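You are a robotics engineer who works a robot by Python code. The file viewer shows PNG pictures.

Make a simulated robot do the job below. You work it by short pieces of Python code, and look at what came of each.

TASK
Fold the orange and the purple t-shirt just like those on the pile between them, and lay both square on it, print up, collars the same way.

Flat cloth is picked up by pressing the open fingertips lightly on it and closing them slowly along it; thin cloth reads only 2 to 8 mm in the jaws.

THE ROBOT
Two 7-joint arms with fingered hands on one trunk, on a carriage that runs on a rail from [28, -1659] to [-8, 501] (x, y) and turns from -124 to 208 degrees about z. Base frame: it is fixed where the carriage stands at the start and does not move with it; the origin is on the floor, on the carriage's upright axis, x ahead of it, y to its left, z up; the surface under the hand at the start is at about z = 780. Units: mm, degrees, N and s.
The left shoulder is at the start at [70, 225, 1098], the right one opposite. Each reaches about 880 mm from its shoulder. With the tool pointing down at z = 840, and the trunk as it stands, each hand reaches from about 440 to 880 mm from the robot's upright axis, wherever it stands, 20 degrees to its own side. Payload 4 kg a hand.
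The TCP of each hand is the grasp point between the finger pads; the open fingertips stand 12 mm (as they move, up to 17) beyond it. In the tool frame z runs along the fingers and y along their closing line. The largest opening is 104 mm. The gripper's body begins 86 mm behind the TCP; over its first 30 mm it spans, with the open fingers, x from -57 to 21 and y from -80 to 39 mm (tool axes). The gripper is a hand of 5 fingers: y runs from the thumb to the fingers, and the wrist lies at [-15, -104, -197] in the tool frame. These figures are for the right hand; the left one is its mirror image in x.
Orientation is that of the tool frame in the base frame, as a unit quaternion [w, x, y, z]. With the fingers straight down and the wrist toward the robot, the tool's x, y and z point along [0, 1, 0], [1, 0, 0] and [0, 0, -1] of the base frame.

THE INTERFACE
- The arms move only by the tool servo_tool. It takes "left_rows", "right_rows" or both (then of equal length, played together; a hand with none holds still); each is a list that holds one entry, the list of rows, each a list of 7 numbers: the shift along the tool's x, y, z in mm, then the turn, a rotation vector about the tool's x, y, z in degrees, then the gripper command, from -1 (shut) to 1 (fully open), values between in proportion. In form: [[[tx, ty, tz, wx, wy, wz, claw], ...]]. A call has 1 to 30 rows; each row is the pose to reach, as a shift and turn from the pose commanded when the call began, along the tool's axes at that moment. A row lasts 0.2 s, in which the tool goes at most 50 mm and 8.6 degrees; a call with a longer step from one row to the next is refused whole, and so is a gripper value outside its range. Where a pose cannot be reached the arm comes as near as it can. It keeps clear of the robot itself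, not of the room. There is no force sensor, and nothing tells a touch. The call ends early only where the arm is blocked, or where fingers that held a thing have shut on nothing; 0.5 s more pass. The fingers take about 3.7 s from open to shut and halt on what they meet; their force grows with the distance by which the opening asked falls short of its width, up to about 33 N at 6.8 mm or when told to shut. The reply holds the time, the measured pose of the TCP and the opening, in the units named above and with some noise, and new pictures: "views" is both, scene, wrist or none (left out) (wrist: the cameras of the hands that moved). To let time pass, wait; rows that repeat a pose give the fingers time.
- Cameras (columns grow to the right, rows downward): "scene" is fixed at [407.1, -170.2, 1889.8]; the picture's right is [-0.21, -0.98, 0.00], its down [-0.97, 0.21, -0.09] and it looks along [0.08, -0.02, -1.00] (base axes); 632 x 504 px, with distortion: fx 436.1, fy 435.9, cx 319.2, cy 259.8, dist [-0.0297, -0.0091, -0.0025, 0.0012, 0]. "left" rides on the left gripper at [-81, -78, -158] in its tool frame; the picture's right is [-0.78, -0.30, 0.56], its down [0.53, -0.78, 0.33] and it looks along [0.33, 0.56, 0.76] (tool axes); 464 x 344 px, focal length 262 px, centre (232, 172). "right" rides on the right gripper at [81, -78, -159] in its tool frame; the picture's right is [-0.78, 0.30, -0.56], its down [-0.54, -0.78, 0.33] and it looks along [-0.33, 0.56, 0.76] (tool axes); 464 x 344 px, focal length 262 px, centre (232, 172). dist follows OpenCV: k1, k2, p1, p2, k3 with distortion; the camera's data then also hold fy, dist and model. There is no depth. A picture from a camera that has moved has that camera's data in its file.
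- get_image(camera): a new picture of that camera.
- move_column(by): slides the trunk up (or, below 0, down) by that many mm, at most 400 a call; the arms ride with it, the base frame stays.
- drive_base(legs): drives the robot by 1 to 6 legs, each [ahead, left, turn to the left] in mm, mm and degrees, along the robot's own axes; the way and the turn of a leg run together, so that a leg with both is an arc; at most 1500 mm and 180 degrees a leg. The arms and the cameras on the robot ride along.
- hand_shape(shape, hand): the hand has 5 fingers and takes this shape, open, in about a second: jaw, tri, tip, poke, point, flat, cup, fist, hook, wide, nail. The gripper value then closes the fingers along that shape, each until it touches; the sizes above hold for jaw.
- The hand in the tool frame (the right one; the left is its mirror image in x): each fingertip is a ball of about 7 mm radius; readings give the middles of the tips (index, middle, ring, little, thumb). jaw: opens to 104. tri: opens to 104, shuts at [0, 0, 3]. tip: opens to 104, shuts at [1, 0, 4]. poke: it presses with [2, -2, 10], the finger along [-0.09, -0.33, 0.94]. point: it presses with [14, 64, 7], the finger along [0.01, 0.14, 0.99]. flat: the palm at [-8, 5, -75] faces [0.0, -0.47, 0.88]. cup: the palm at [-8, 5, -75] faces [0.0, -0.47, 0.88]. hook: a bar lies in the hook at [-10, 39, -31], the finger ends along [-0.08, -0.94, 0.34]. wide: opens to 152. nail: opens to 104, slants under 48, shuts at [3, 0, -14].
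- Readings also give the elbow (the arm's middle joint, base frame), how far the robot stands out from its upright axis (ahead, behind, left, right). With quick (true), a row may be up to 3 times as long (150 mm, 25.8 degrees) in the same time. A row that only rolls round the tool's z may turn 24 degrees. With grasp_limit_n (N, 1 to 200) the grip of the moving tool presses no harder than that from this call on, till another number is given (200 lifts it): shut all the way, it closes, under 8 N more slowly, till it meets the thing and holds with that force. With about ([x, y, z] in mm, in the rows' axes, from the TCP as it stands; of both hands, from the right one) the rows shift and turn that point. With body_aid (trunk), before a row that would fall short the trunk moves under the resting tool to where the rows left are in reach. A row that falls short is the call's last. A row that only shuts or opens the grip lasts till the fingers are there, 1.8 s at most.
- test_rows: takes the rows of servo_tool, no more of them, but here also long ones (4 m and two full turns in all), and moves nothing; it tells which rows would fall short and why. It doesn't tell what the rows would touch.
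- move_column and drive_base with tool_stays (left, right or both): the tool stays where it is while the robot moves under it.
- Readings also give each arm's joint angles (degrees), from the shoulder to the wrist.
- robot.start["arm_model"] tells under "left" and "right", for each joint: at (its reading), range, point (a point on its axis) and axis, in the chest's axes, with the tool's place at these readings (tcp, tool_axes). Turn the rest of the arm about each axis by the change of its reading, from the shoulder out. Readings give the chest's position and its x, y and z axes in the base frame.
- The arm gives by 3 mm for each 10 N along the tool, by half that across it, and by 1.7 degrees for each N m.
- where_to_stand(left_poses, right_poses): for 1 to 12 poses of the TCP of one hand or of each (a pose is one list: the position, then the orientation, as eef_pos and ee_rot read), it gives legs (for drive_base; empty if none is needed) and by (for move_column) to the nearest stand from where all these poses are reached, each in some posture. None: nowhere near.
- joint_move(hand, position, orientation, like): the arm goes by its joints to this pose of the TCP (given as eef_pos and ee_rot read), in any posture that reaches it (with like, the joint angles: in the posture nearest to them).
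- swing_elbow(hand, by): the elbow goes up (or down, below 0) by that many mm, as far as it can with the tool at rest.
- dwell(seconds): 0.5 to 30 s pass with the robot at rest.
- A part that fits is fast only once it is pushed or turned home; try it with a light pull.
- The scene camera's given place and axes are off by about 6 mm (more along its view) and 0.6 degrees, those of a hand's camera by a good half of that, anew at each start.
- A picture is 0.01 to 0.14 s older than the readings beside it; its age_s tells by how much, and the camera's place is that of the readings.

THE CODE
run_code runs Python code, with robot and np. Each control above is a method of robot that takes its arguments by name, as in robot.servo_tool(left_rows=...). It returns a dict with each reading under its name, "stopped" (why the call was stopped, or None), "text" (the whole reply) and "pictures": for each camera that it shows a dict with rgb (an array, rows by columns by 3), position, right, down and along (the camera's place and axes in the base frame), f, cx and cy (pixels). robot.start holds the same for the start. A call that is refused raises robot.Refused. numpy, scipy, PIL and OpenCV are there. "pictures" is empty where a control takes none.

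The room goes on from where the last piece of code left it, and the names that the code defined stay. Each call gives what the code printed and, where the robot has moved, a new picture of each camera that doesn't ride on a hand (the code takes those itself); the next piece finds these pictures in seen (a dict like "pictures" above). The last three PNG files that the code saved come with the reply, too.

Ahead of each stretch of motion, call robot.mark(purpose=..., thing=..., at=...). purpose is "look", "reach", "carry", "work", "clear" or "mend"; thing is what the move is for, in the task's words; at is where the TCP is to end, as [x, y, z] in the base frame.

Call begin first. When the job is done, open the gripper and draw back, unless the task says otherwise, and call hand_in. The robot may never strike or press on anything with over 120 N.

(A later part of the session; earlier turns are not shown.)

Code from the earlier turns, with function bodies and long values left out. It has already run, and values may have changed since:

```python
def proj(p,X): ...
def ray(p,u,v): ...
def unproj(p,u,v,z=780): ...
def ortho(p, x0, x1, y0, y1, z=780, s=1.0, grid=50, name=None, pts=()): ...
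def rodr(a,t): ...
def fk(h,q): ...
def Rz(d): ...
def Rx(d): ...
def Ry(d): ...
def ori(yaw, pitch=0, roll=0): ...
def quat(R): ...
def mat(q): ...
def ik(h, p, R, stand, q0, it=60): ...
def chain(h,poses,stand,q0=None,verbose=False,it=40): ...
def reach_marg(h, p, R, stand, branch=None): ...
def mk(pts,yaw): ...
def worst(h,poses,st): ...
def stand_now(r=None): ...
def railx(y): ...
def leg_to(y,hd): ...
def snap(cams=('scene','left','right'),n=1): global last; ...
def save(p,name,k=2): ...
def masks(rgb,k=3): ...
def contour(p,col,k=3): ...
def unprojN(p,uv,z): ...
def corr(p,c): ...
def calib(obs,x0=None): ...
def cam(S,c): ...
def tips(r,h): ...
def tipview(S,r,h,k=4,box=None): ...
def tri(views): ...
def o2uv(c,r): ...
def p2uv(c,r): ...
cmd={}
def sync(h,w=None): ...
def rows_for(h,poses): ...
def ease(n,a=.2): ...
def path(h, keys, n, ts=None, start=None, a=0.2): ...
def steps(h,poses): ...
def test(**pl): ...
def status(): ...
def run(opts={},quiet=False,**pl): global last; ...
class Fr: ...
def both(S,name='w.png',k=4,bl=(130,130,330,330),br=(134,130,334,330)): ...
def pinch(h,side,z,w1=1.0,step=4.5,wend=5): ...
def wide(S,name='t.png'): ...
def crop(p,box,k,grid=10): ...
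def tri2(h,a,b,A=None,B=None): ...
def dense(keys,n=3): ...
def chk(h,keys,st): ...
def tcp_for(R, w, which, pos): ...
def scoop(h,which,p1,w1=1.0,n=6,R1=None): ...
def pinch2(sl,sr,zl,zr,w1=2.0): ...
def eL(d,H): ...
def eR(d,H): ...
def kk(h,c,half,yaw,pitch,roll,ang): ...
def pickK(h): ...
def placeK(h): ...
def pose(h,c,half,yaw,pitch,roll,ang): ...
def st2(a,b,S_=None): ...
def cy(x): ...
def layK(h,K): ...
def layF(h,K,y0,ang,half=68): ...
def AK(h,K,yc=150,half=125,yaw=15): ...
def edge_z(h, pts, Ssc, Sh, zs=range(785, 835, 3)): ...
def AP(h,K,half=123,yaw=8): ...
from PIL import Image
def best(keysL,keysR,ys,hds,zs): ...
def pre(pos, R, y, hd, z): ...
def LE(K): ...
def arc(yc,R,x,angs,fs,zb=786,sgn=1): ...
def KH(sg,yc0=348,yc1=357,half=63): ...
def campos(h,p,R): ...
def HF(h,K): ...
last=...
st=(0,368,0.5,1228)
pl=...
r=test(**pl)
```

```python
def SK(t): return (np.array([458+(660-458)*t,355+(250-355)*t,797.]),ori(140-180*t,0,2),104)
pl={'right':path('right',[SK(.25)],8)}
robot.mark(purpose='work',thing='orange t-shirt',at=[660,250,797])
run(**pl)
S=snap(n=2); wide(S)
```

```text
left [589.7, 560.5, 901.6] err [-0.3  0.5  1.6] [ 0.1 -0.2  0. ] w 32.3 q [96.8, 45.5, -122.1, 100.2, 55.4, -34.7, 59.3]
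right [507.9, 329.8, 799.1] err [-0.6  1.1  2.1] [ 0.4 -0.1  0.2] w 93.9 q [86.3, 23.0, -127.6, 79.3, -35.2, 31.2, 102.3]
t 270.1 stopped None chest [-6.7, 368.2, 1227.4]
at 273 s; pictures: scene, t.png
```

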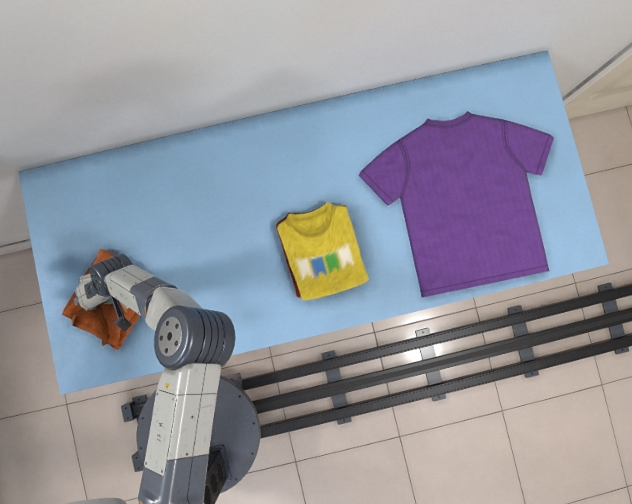

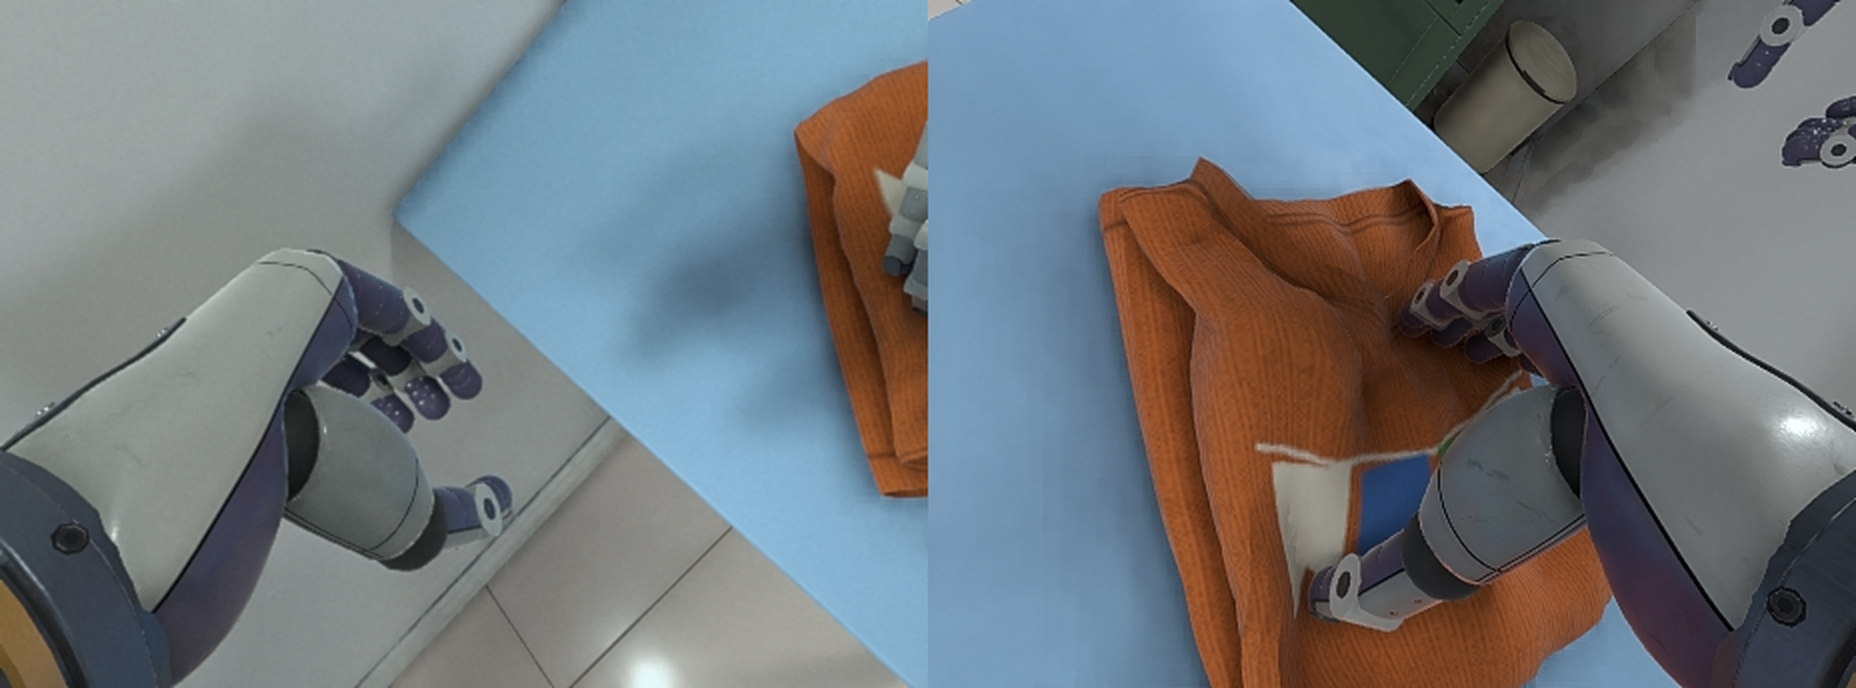

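```python
def SK(t): return (np.array([458+(660-458)*t,355+(250-355)*t,798.]),ori(140-183*t,0,2),104)
pl={'right':path('right',[SK(.5),SK(.75),SK(1)],22)}
r=test(**pl)
if 'short' not in r['text']:
    run(**pl)
    S=snap(n=2); wide(S,'a.png')
    robot.mark(purpose='clear',thing='orange t-shirt',at=[700,150,880])
    pl={'right':path('right',[((660,250,835),ori(-41,0,2),104),((690,190,885),ori(-5,-3,2),60)],9)}
    run(**pl)
    S=snap(n=4); wide(S)
    o=ortho(cam(S,'scene'),500,840,100,400,z=797,s=2.8,grid=20,name='o.png')
```

```text
right steps (np.float64(9.1), np.float64(7.4))
every row is in reach
right fingertips at the last pose, as now bent (base frame): [[700.0, 220.0, 793.0], [695.0, 202.0, 794.0], [684.0, 189.0, 797.0], [671.0, 180.0, 815.0], [619.0, 289.0, 797.0]]
left [589.6, 560.7, 901.7] err [-0.4  0.7  1.7] [ 0.1 -0.2  0. ] w 32.3 q [96.7, 45.5, -122.1, 100.1, 55.4, -34.7, 59.4]
right [659.9, 250.1, 799.6] err [-0.1  0.1  1.6] [ 0.3 -0.   0. ] w 91.1 q [79.9, 12.6, -117.5, 65.6, 53.2, -68.4, 117.1]
t 280.4 stopped None chest [-6.8, 368.4, 1227.9]
left [590.0, 560.7, 901.3] err [0.  0.7 1.3] [ 0.2 -0.2  0. ] w 32.3 q [96.7, 45.5, -122.1, 100.1, 55.3, -34.6, 59.4]
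right [689.5, 190.1, 885.1] err [-0.5  0.1  0.1] [0.  0.2 0.1] w 61.6 q [92.2, 31.0, -121.1, 80.0, 51.7, -42.4, 82.4]
t 285.7 stopped None chest [-6.2, 368.3, 1228.3]
at 286 s; pictures: scene, a.png, t.png, o.png
```

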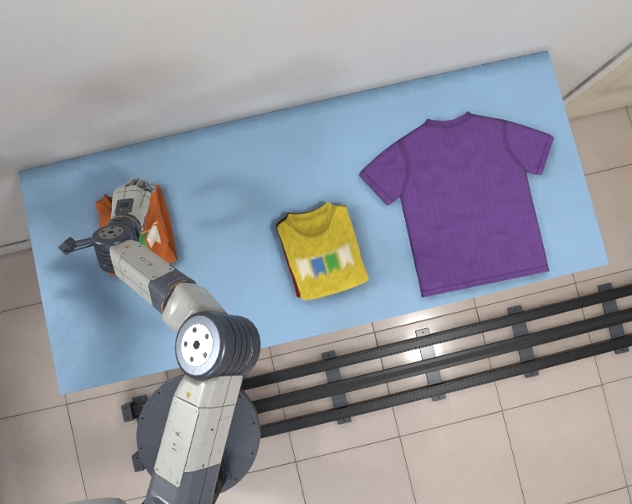

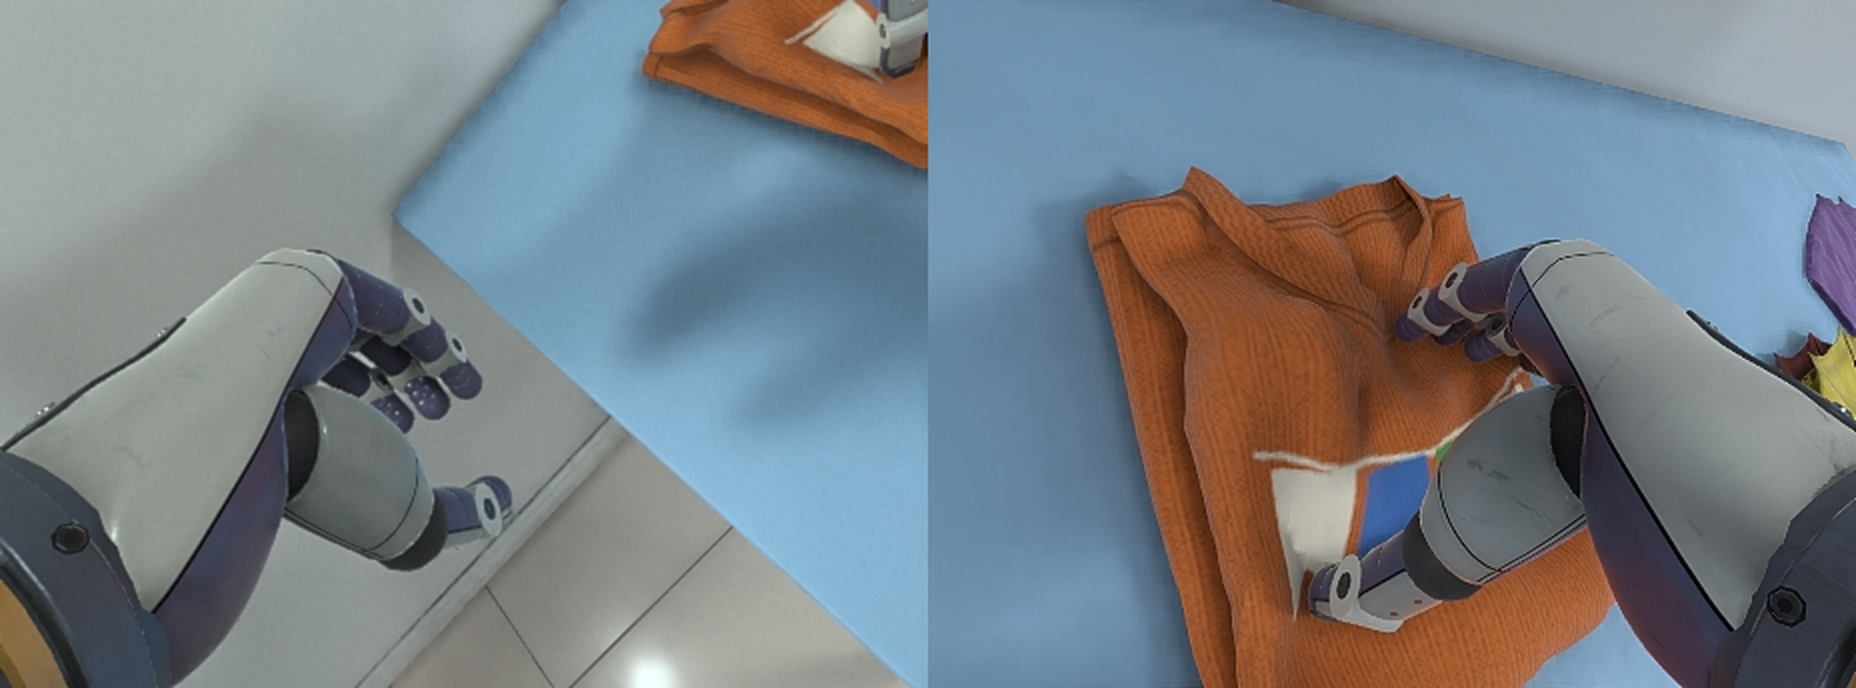

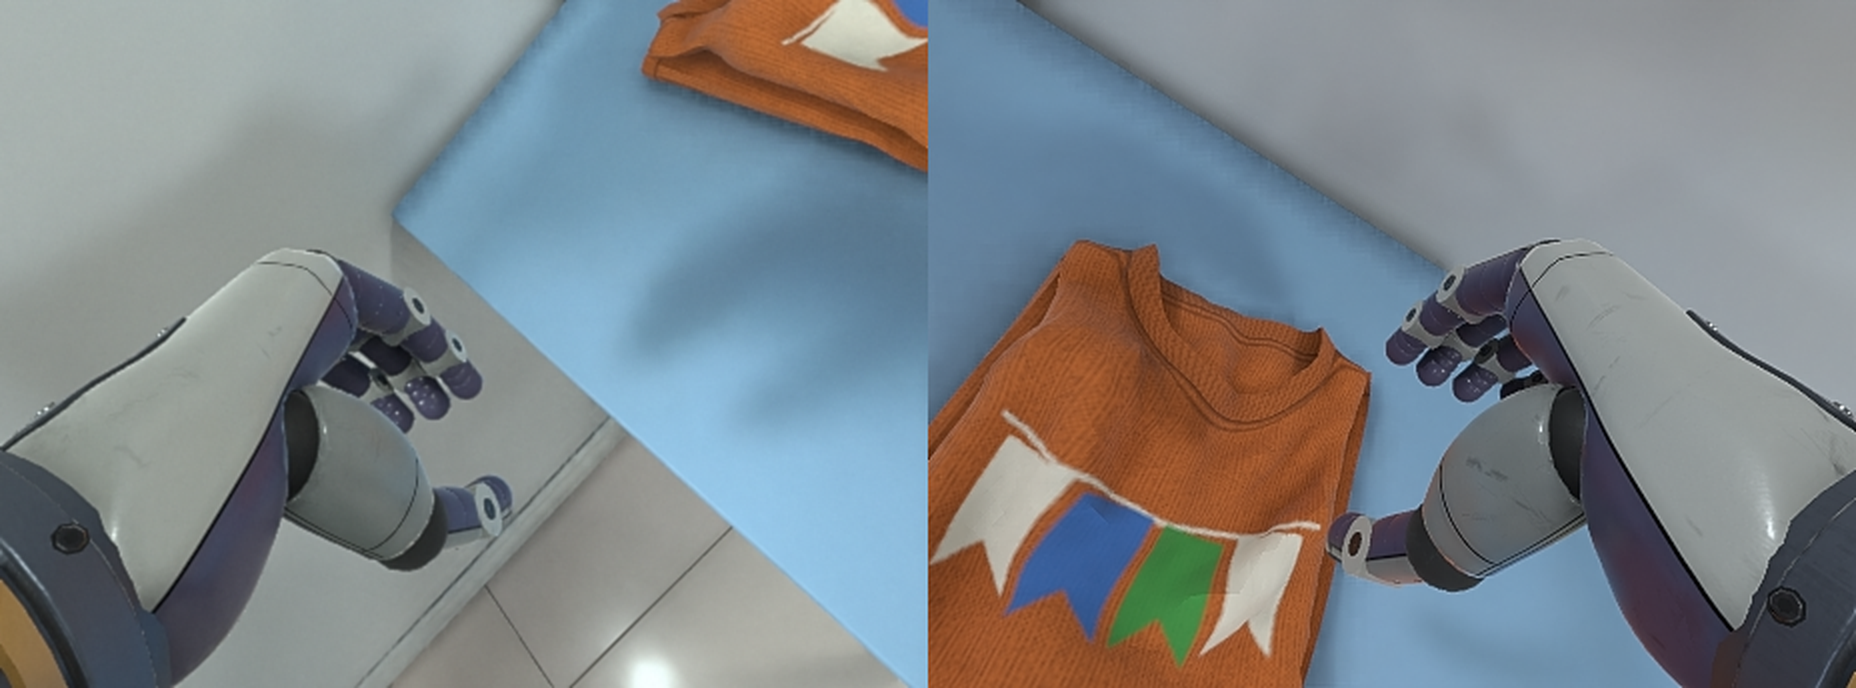

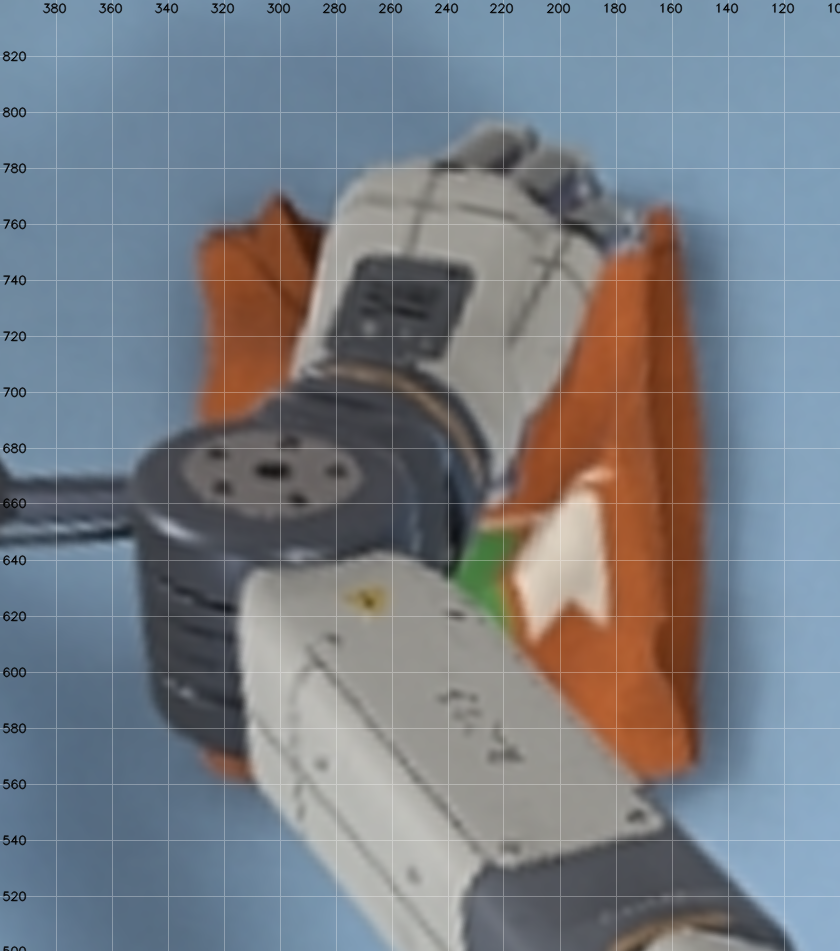

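```python
robot.mark(purpose='mend',thing='orange t-shirt sleeves',at=[745,243,850])
last=robot.drive_base(legs=[leg_to(250,0)]); print(stand_now(),last['stopped'])
last=robot.move_column(by=float(1180-stand_now()[3])); sync('left',32); sync('right',60); status()
pl={'left':path('left',[((742,312,852),ori(-18,0,-2),30)],8),'right':path('right',[((746,174,852),ori(18,0,3),30)],8)}
r=test(**pl)
if 'short' not in r['text']:
    run(**pl)
    S=snap(n=6); wide(S)
    cl,cr,cs=cam(S,'left'),cam(S,'right'),cam(S,'scene')
    Image.fromarray(crop(S['left'],(220,60,440,290),4)).save('a.png')
    Image.fromarray(crop(S['right'],(24,60,244,290),4)).save('b.png')
```

```text
(-4.0, 247.5, np.float64(-0.09167316899321426), 1228.2) None
left [594.6, 432.5, 853.9] err [0. 0. 0.] [0. 0. 0.] w 32.3 q [96.3, 45.5, -121.9, 100.0, 55.2, -34.6, 59.3]
right [690.0, 60.5, 837.3] err [0. 0. 0.] [0. 0. 0.] w 60.3 q [91.8, 31.0, -120.7, 79.8, 51.5, -42.6, 82.4]
t 288.9 stopped None chest [-4.1, 246.5, 1181.9]
left steps (np.float64(27.8), np.float64(0.1))
right steps (np.float64(18.6), np.float64(3.5))
every row is in reach
left fingertips at the last pose, as now bent (base frame): [[762.0, 299.0, 847.0], [767.0, 315.0, 846.0], [772.0, 332.0, 850.0], [779.0, 345.0, 861.0], [719.0, 319.0, 848.0]]
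right fingertips at the last pose, as now bent (base frame): [[779.0, 192.0, 848.0], [784.0, 176.0, 847.0], [791.0, 159.0, 850.0], [797.0, 145.0, 862.0], [711.0, 163.0, 849.0]]
left [741.3, 312.1, 850.7] err [-0.7  0.1 -1.3] [0.2 0.1 0. ] w 31.0 q [87.3, 13.9, -113.3, 53.6, 84.4, -35.1, 32.3]
right [745.3, 174.4, 851.6] err [-0.7  0.4 -0.4] [ 0.  -0.3 -0.2] w 28.4 q [87.0, 14.3, -112.8, 52.6, 86.4, -34.2, 30.1]
t 291.1 stopped None chest [-4.1, 246.6, 1179.8]
at 291 s; pictures: scene, t.png, a.png, b.png
```

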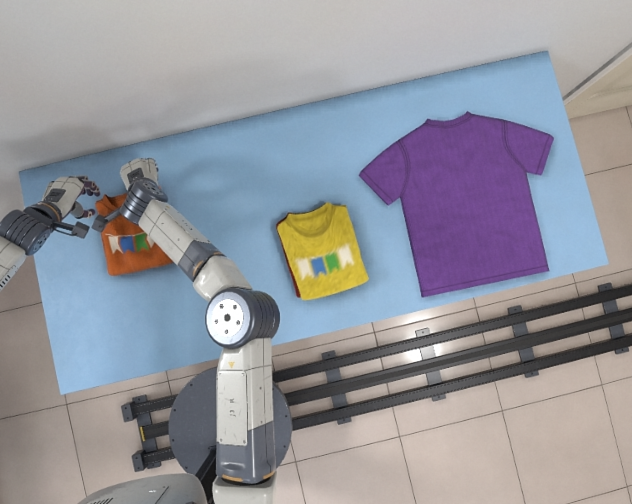

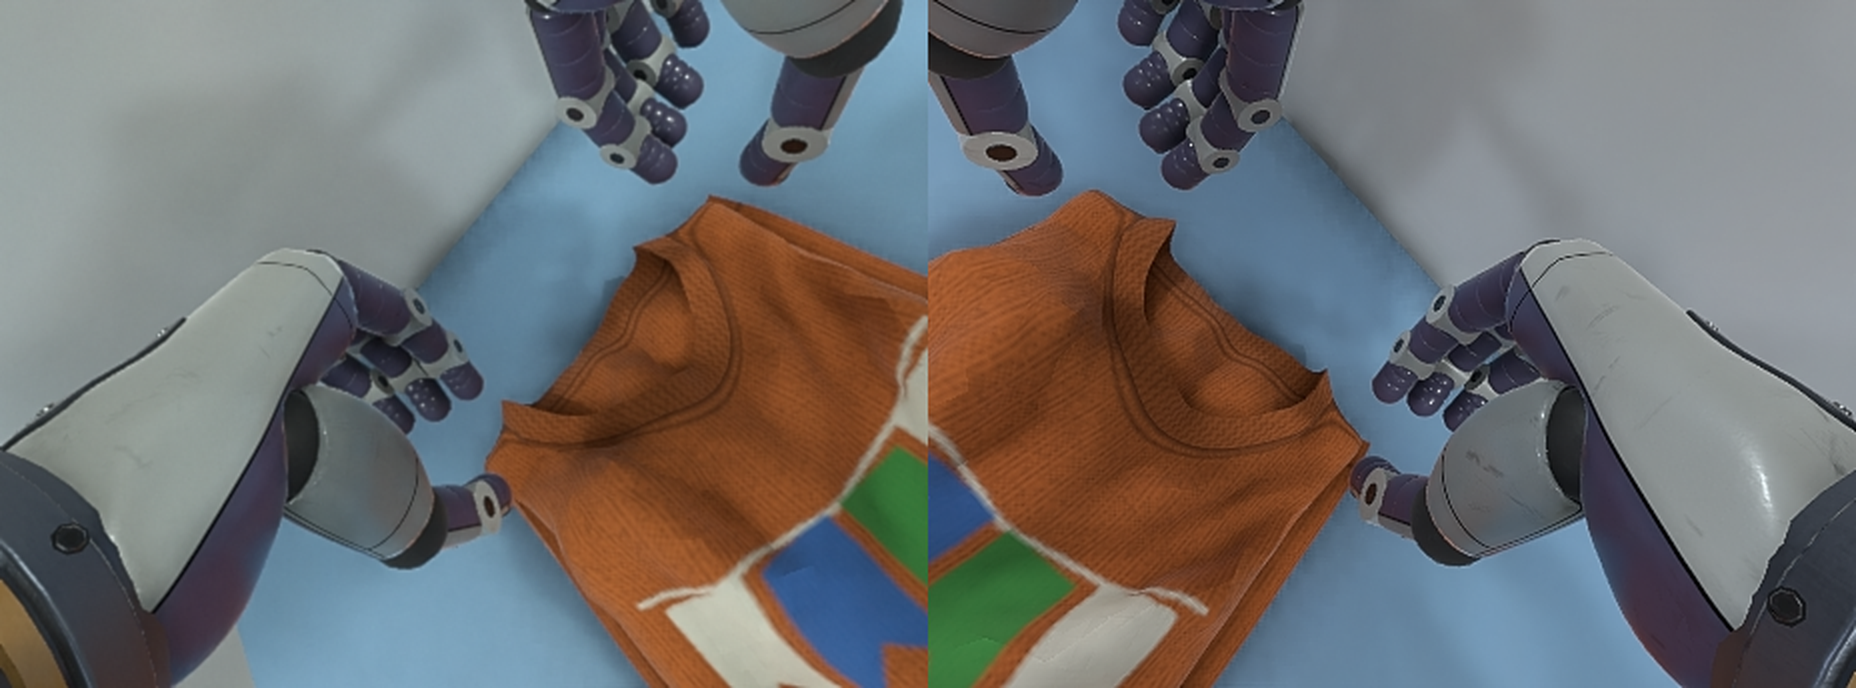

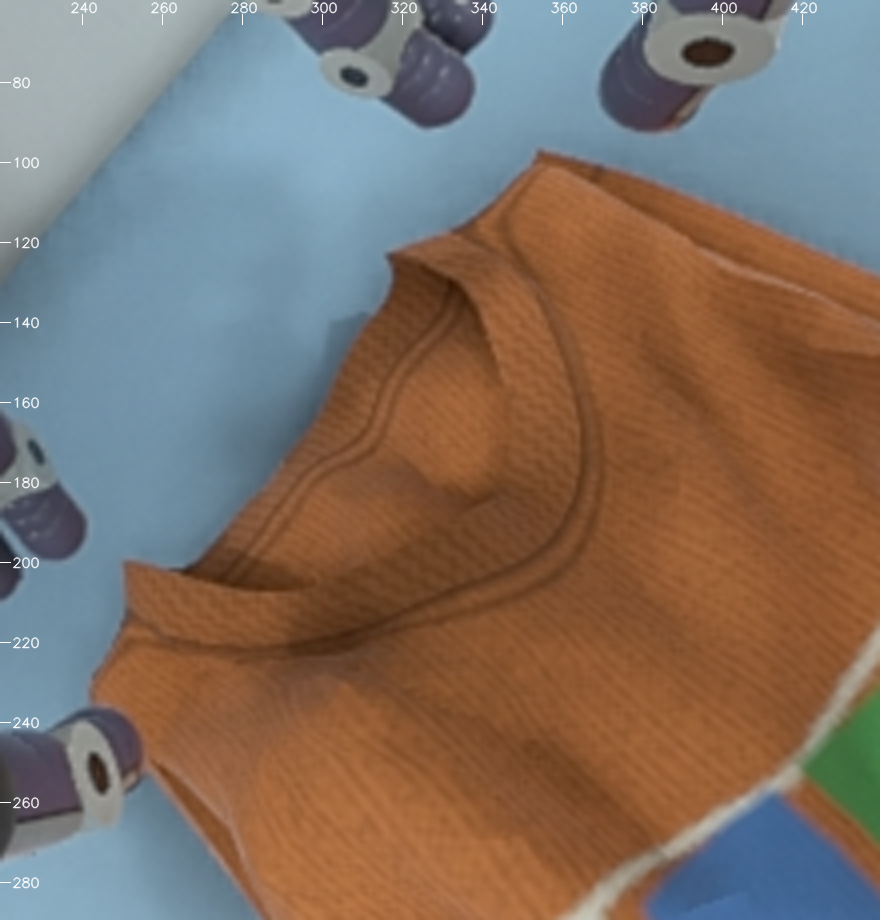

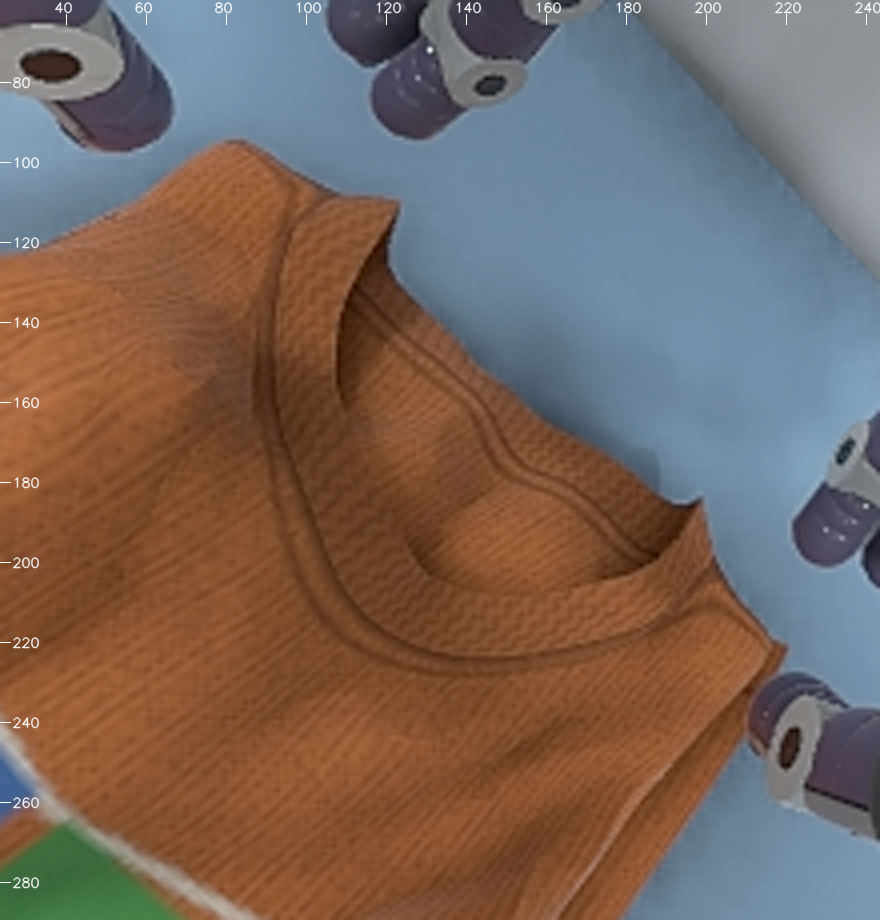

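```python
for nm,a,b in [('collar L',(250,200),(123,110)),('collar R',(316,123),(199,184)),('base L',(252,215),(100,108)),('base R',(340,118),(203,208)),('corner L',(242,233),(83,95)),('corner R',(355,101),(216,222)),('hem R',(354,97),(220,221)),('string L',(320,303),(5,230))]:
    print(nm,st2(a,b))
o=ortho(cs,500,840,100,400,z=797,s=2.8,grid=20,name='o.png')
```

```text
collar L (array([774. , 302.4, 794.1]), np.float64(1.5))
collar R (array([778. , 204.5, 794.9]), np.float64(2.1))
base L (array([750.3, 306.6, 811.5]), np.float64(3.5))
base R (array([773.3, 182.9, 776.1]), np.float64(2.2))
corner L (array([753.8, 328.7, 797.1]), np.float64(1.3))
corner R (array([768.4, 165.3, 785.4]), np.float64(3.2))
hem R (array([771.2, 163.2, 787.2]), np.float64(2.9))
string L (array([644.2, 251.6, 972.1]), np.float64(342.1))
at 291 s; pictures: o.png
```

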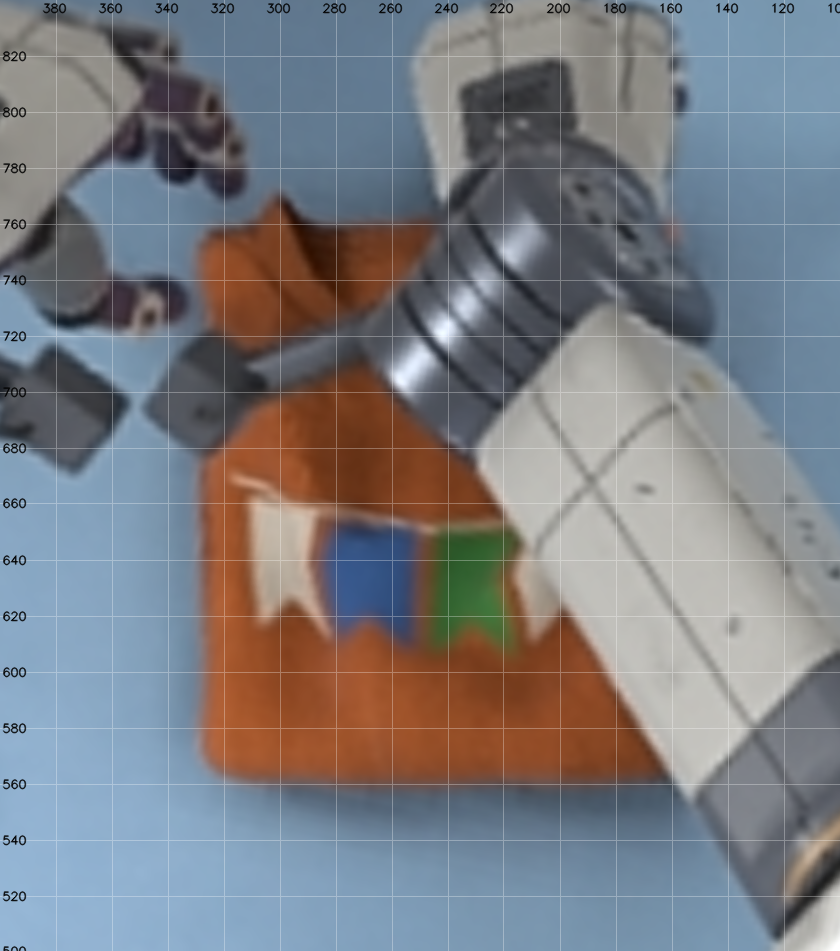

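```python
RL=ori(-21,-1,-2); RR=ori(21,-1,3)
pL=np.array([752,313,798.5]); pR=np.array([760,182,797.5])
pl={'left':path('left',[(pL+[-3,0,20],RL,31),(pL,RL,31)],5),'right':path('right',[(pR+[-3,0,20],RR,31),(pR,RR,31)],5)}
r=test(**pl)
if 'short' not in r['text']:
    robot.mark(purpose='mend',thing='orange t-shirt sleeves',at=[752,313,798])
    run(**pl)
    S=snap(('left','right'),n=1); wide(S,'a.png')
    run(**pinch2(0,0,798.5,797.5,1.0))
    pl={h:path(h,[(cmd[h][0]+[-18,0,38],None,None)],3) for h in ['left','right']}
    run(**pl)
    S=snap(n=3); wide(S)
```

```text
left steps (np.float64(14.0), np.float64(1.1))
right steps (np.float64(14.5), np.float64(1.1))
every row is in reach
left fingertips at the last pose, as now bent (base frame): [[770.0, 300.0, 794.0], [776.0, 315.0, 793.0], [783.0, 330.0, 797.0], [790.0, 344.0, 808.0], [730.0, 321.0, 794.0]]
right fingertips at the last pose, as now bent (base frame): [[777.0, 196.0, 794.0], [784.0, 180.0, 793.0], [791.0, 165.0, 796.0], [799.0, 151.0, 807.0], [740.0, 175.0, 794.0]]
left [751.3, 313.2, 797.6] err [-0.7  0.2 -0.9] [0.2 0.1 0.2] w 31.7 q [80.0, 10.2, -111.5, 42.7, 89.3, -30.1, 20.1]
right [759.6, 182.1, 798.4] err [-0.4  0.1  0.9] [ 0.1 -0.1 -0.3] w 29.7 q [77.9, 8.3, -107.0, 37.3, 92.0, -31.2, 13.4]
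t 292.8 stopped None chest [-4.3, 246.6, 1180.0]
left [751.4, 313.6, 797.8] err [-0.6  0.6 -0.7] [0.2 0.1 0.2] w 9.2 q [80.0, 10.2, -111.5, 42.7, 89.2, -30.1, 20.2]
right [759.7, 181.9, 797.9] err [-0.3 -0.1  0.4] [ 0.1 -0.2 -0.4] w 7.3 q [77.9, 8.3, -107.1, 37.4, 91.9, -31.1, 13.6]
t 294.9 stopped None chest [-4.3, 246.6, 1180.0]
left [733.7, 313.3, 835.4] err [-0.3  0.3 -1.1] [0.3 0.  0.2] w 2.2 q [86.4, 15.2, -114.3, 55.9, 82.8, -31.9, 32.0]
right [741.7, 182.3, 835.2] err [-0.3  0.3 -0.3] [ 0.1 -0.2 -0.4] w 4.4 q [85.3, 13.9, -113.2, 52.1, 87.0, -31.3, 27.2]
t 296.4 stopped None chest [-3.9, 246.7, 1180.0]
at 297 s; pictures: scene, a.png, t.png
```

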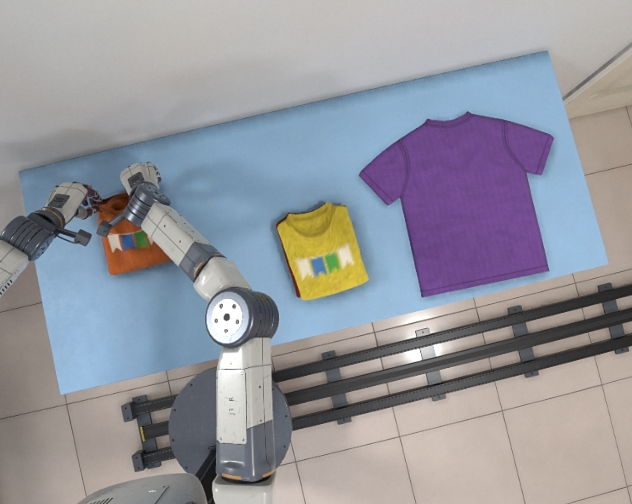

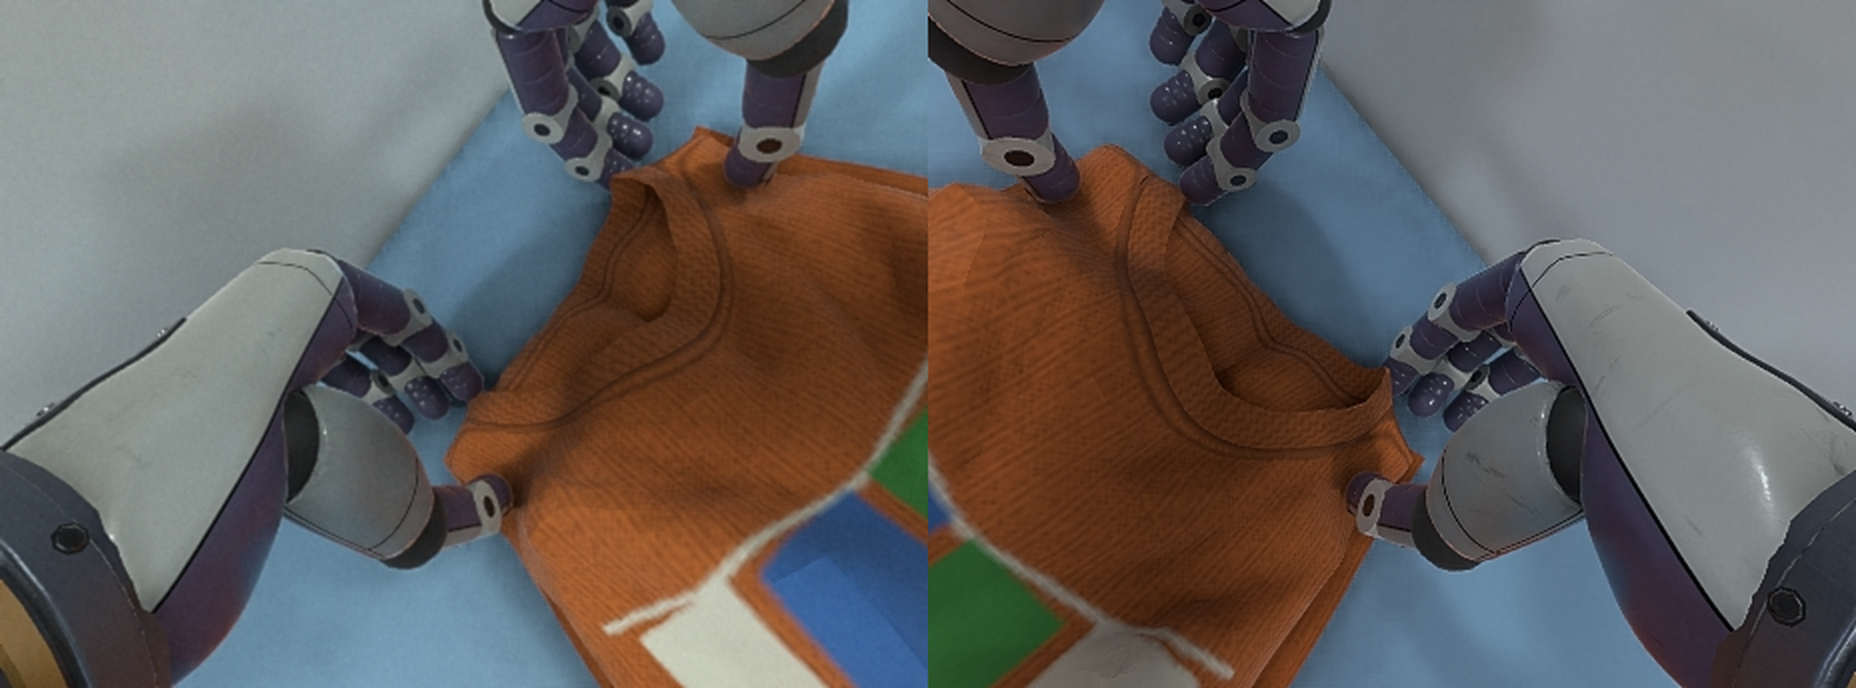

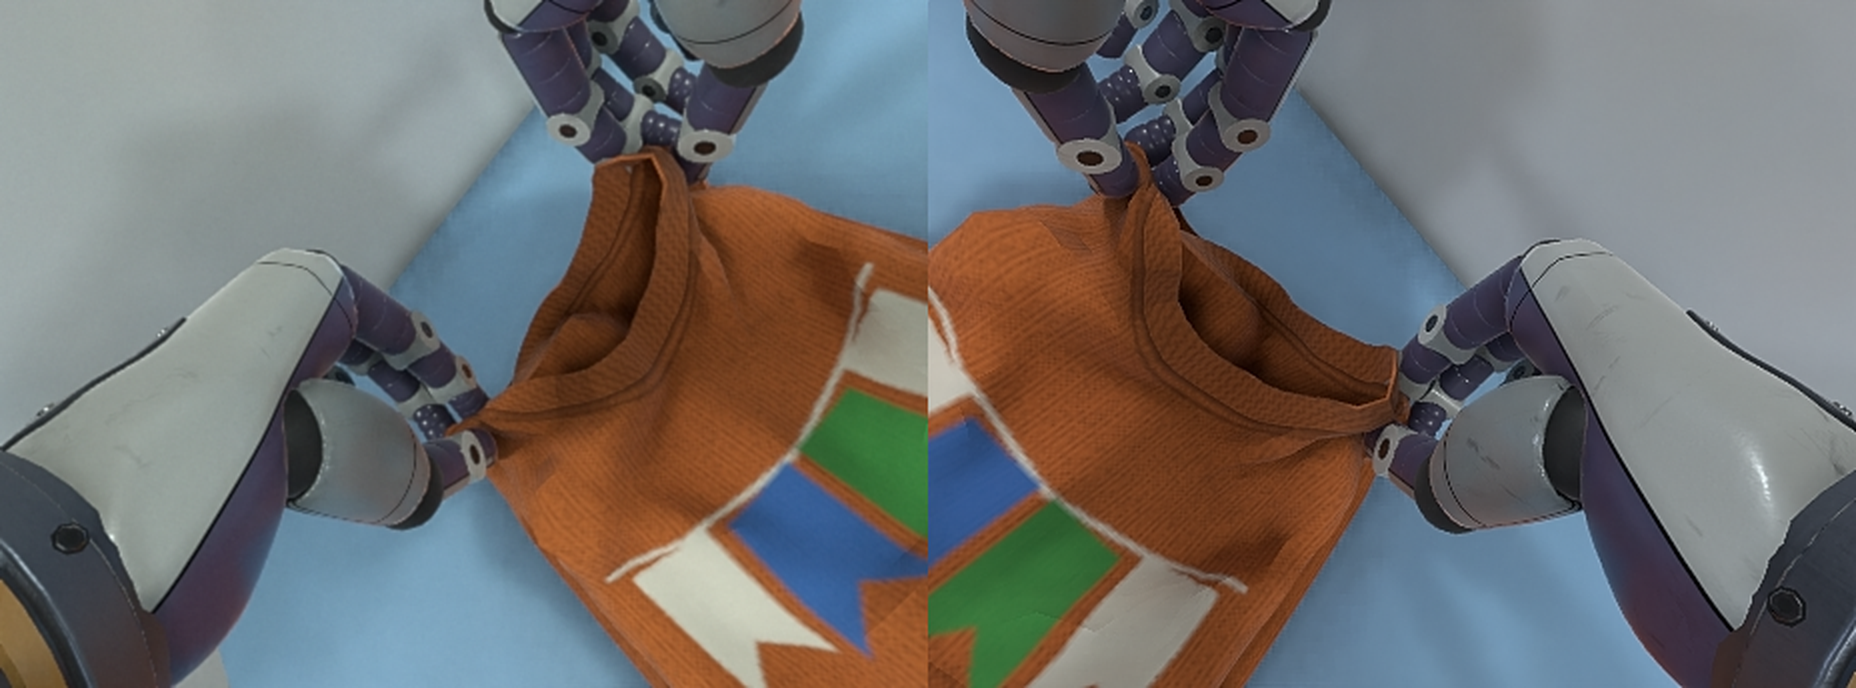

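```python
def HF2(h,K):
    sg=1 if h=='left' else -1
    return [(np.array([x+dx*sg,y+hf*sg,z]),ori(-yw*sg,pt,-2 if sg>0 else 3),None) for x,dx,y,hf,z,yw,pt in K]
K=[(680,-3,246,66,898,21,-4),(566,0,243,67,964,21,-10),(458,2,240,68,900,22,-16),(374,4,238,68,808,24,-22)]
pl={h:path(h,HF2(h,K),15) for h in ['left','right']}
r=test(**pl)
if 'short' not in r['text']:
    robot.mark(purpose='mend',thing='orange t-shirt sleeves',at=[374,238,808])
    run(**pl)
    S=snap(n=4); wide(S)
    o=ortho(cam(S,'scene'),300,820,80,420,z=790,s=2,grid=50,name='o.png')
```

```text
left steps (np.float64(39.1), np.float64(1.8))
right steps (np.float64(40.1), np.float64(1.8))
every row is in reach
left fingertips at the last pose, as now bent (base frame): [[386.0, 295.0, 807.0], [391.0, 312.0, 807.0], [391.0, 329.0, 808.0], [396.0, 345.0, 819.0], [374.0, 306.0, 804.0]]
right fingertips at the last pose, as now bent (base frame): [[377.0, 181.0, 808.0], [382.0, 164.0, 807.0], [385.0, 148.0, 807.0], [389.0, 132.0, 818.0], [367.0, 171.0, 806.0]]
left [377.4, 305.6, 807.8] err [-0.6 -0.4 -0.2] [-0.1  0.2 -0. ] w 2.4 q [68.0, 41.2, -125.1, 134.7, -21.4, -73.7, 104.9]
right [369.3, 171.1, 807.0] err [-0.7  1.1 -1. ] [0.2 0.1 0.1] w 4.4 q [66.0, 46.2, -124.5, 136.0, -24.8, -70.0, 104.1]
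t 300.1 stopped None chest [-4.0, 246.6, 1179.8]
at 300 s; pictures: scene, t.png, o.png
```

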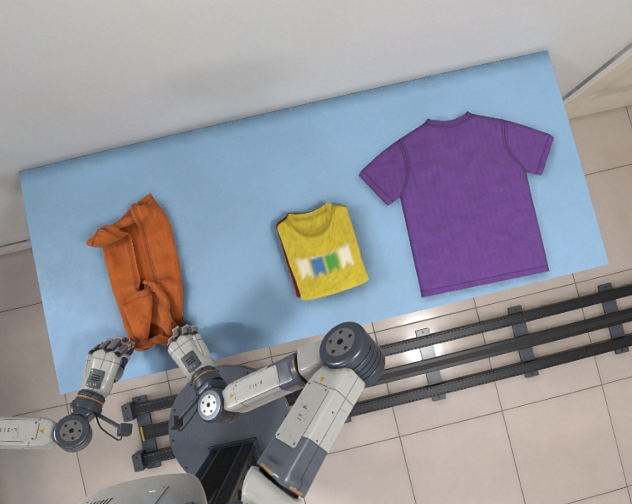

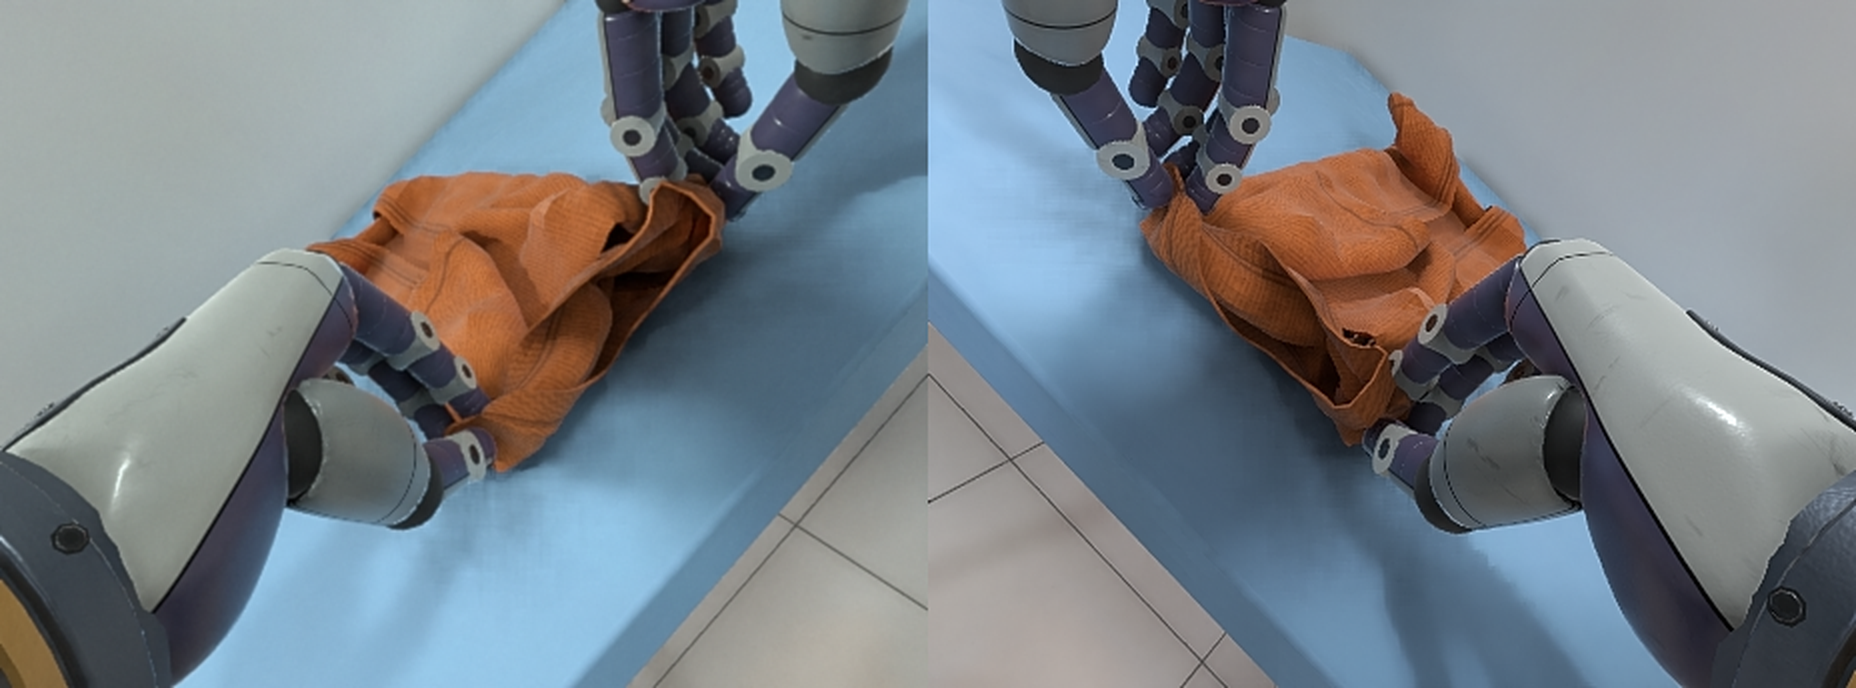

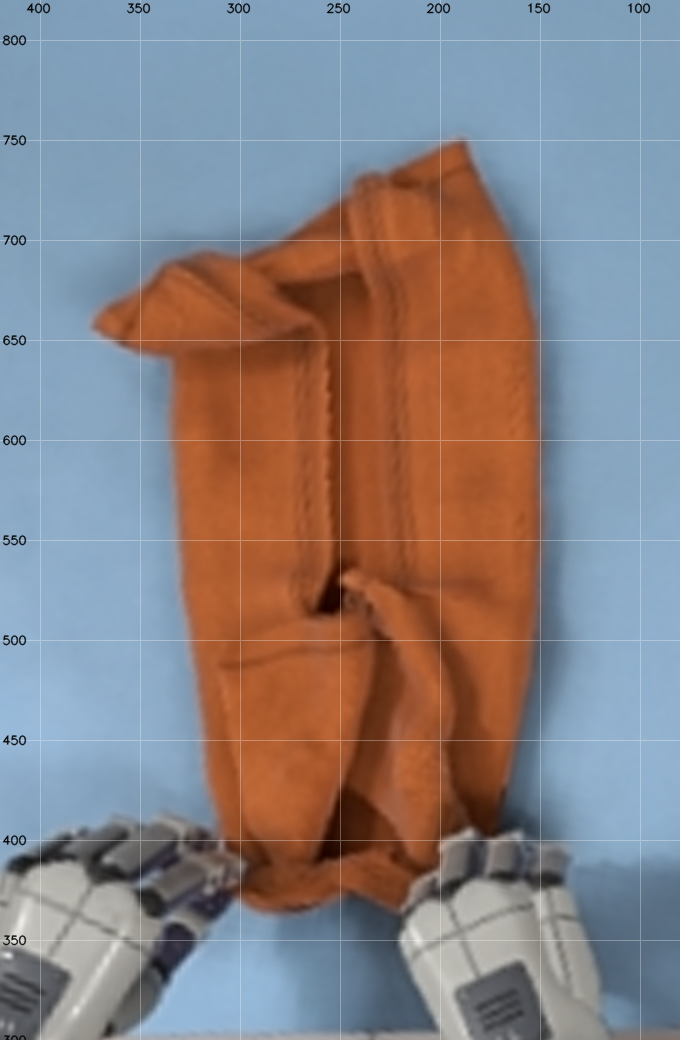

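```python
pl={}
for h in ['left','right']:
    sg=1 if h=='left' else -1
    p,R,_=cmd[h]; d=R[:,1].copy(); d[2]=0; d/=np.linalg.norm(d)
    pl[h]=path(h,[(p-d*9+[0,2*sg,3],R,20),(p-d*12+[0,3*sg,14],R,28)],5)
r=test(**pl)
if 'short' not in r['text']:
    robot.mark(purpose='clear',thing='orange t-shirt',at=[365,238,890])
    run(**pl)
    last=robot.move_column(by=70); sync('left',28); sync('right',28)
    S=snap(n=6); wide(S)
    o=ortho(cam(S,'scene'),300,820,80,420,z=790,s=2,grid=50,name='o.png')
```

```text
left steps (np.float64(5.3), np.float64(0.0))
right steps (np.float64(5.3), np.float64(0.0))
every row is in reach
left fingertips at the last pose, as now bent (base frame): [[375.0, 303.0, 821.0], [380.0, 320.0, 821.0], [381.0, 337.0, 822.0], [385.0, 353.0, 833.0], [363.0, 314.0, 818.0]]
right fingertips at the last pose, as now bent (base frame): [[366.0, 173.0, 822.0], [370.0, 156.0, 821.0], [374.0, 140.0, 821.0], [378.0, 124.0, 833.0], [356.0, 163.0, 820.0]]
left [367.2, 313.2, 821.6] err [ 0.2 -0.7 -0.4] [-0.1  0.2 -0. ] w 27.7 q [68.5, 43.4, -125.2, 138.3, -21.5, -74.8, 103.4]
right [359.2, 162.7, 821.2] err [ 0.2  0.6 -0.8] [0.2 0.1 0.1] w 28.8 q [66.5, 48.9, -124.8, 139.5, -25.0, -70.6, 102.6]
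t 301.6 stopped None chest [-3.9, 246.5, 1179.7]
at 303 s; pictures: scene, t.png, o.png
```

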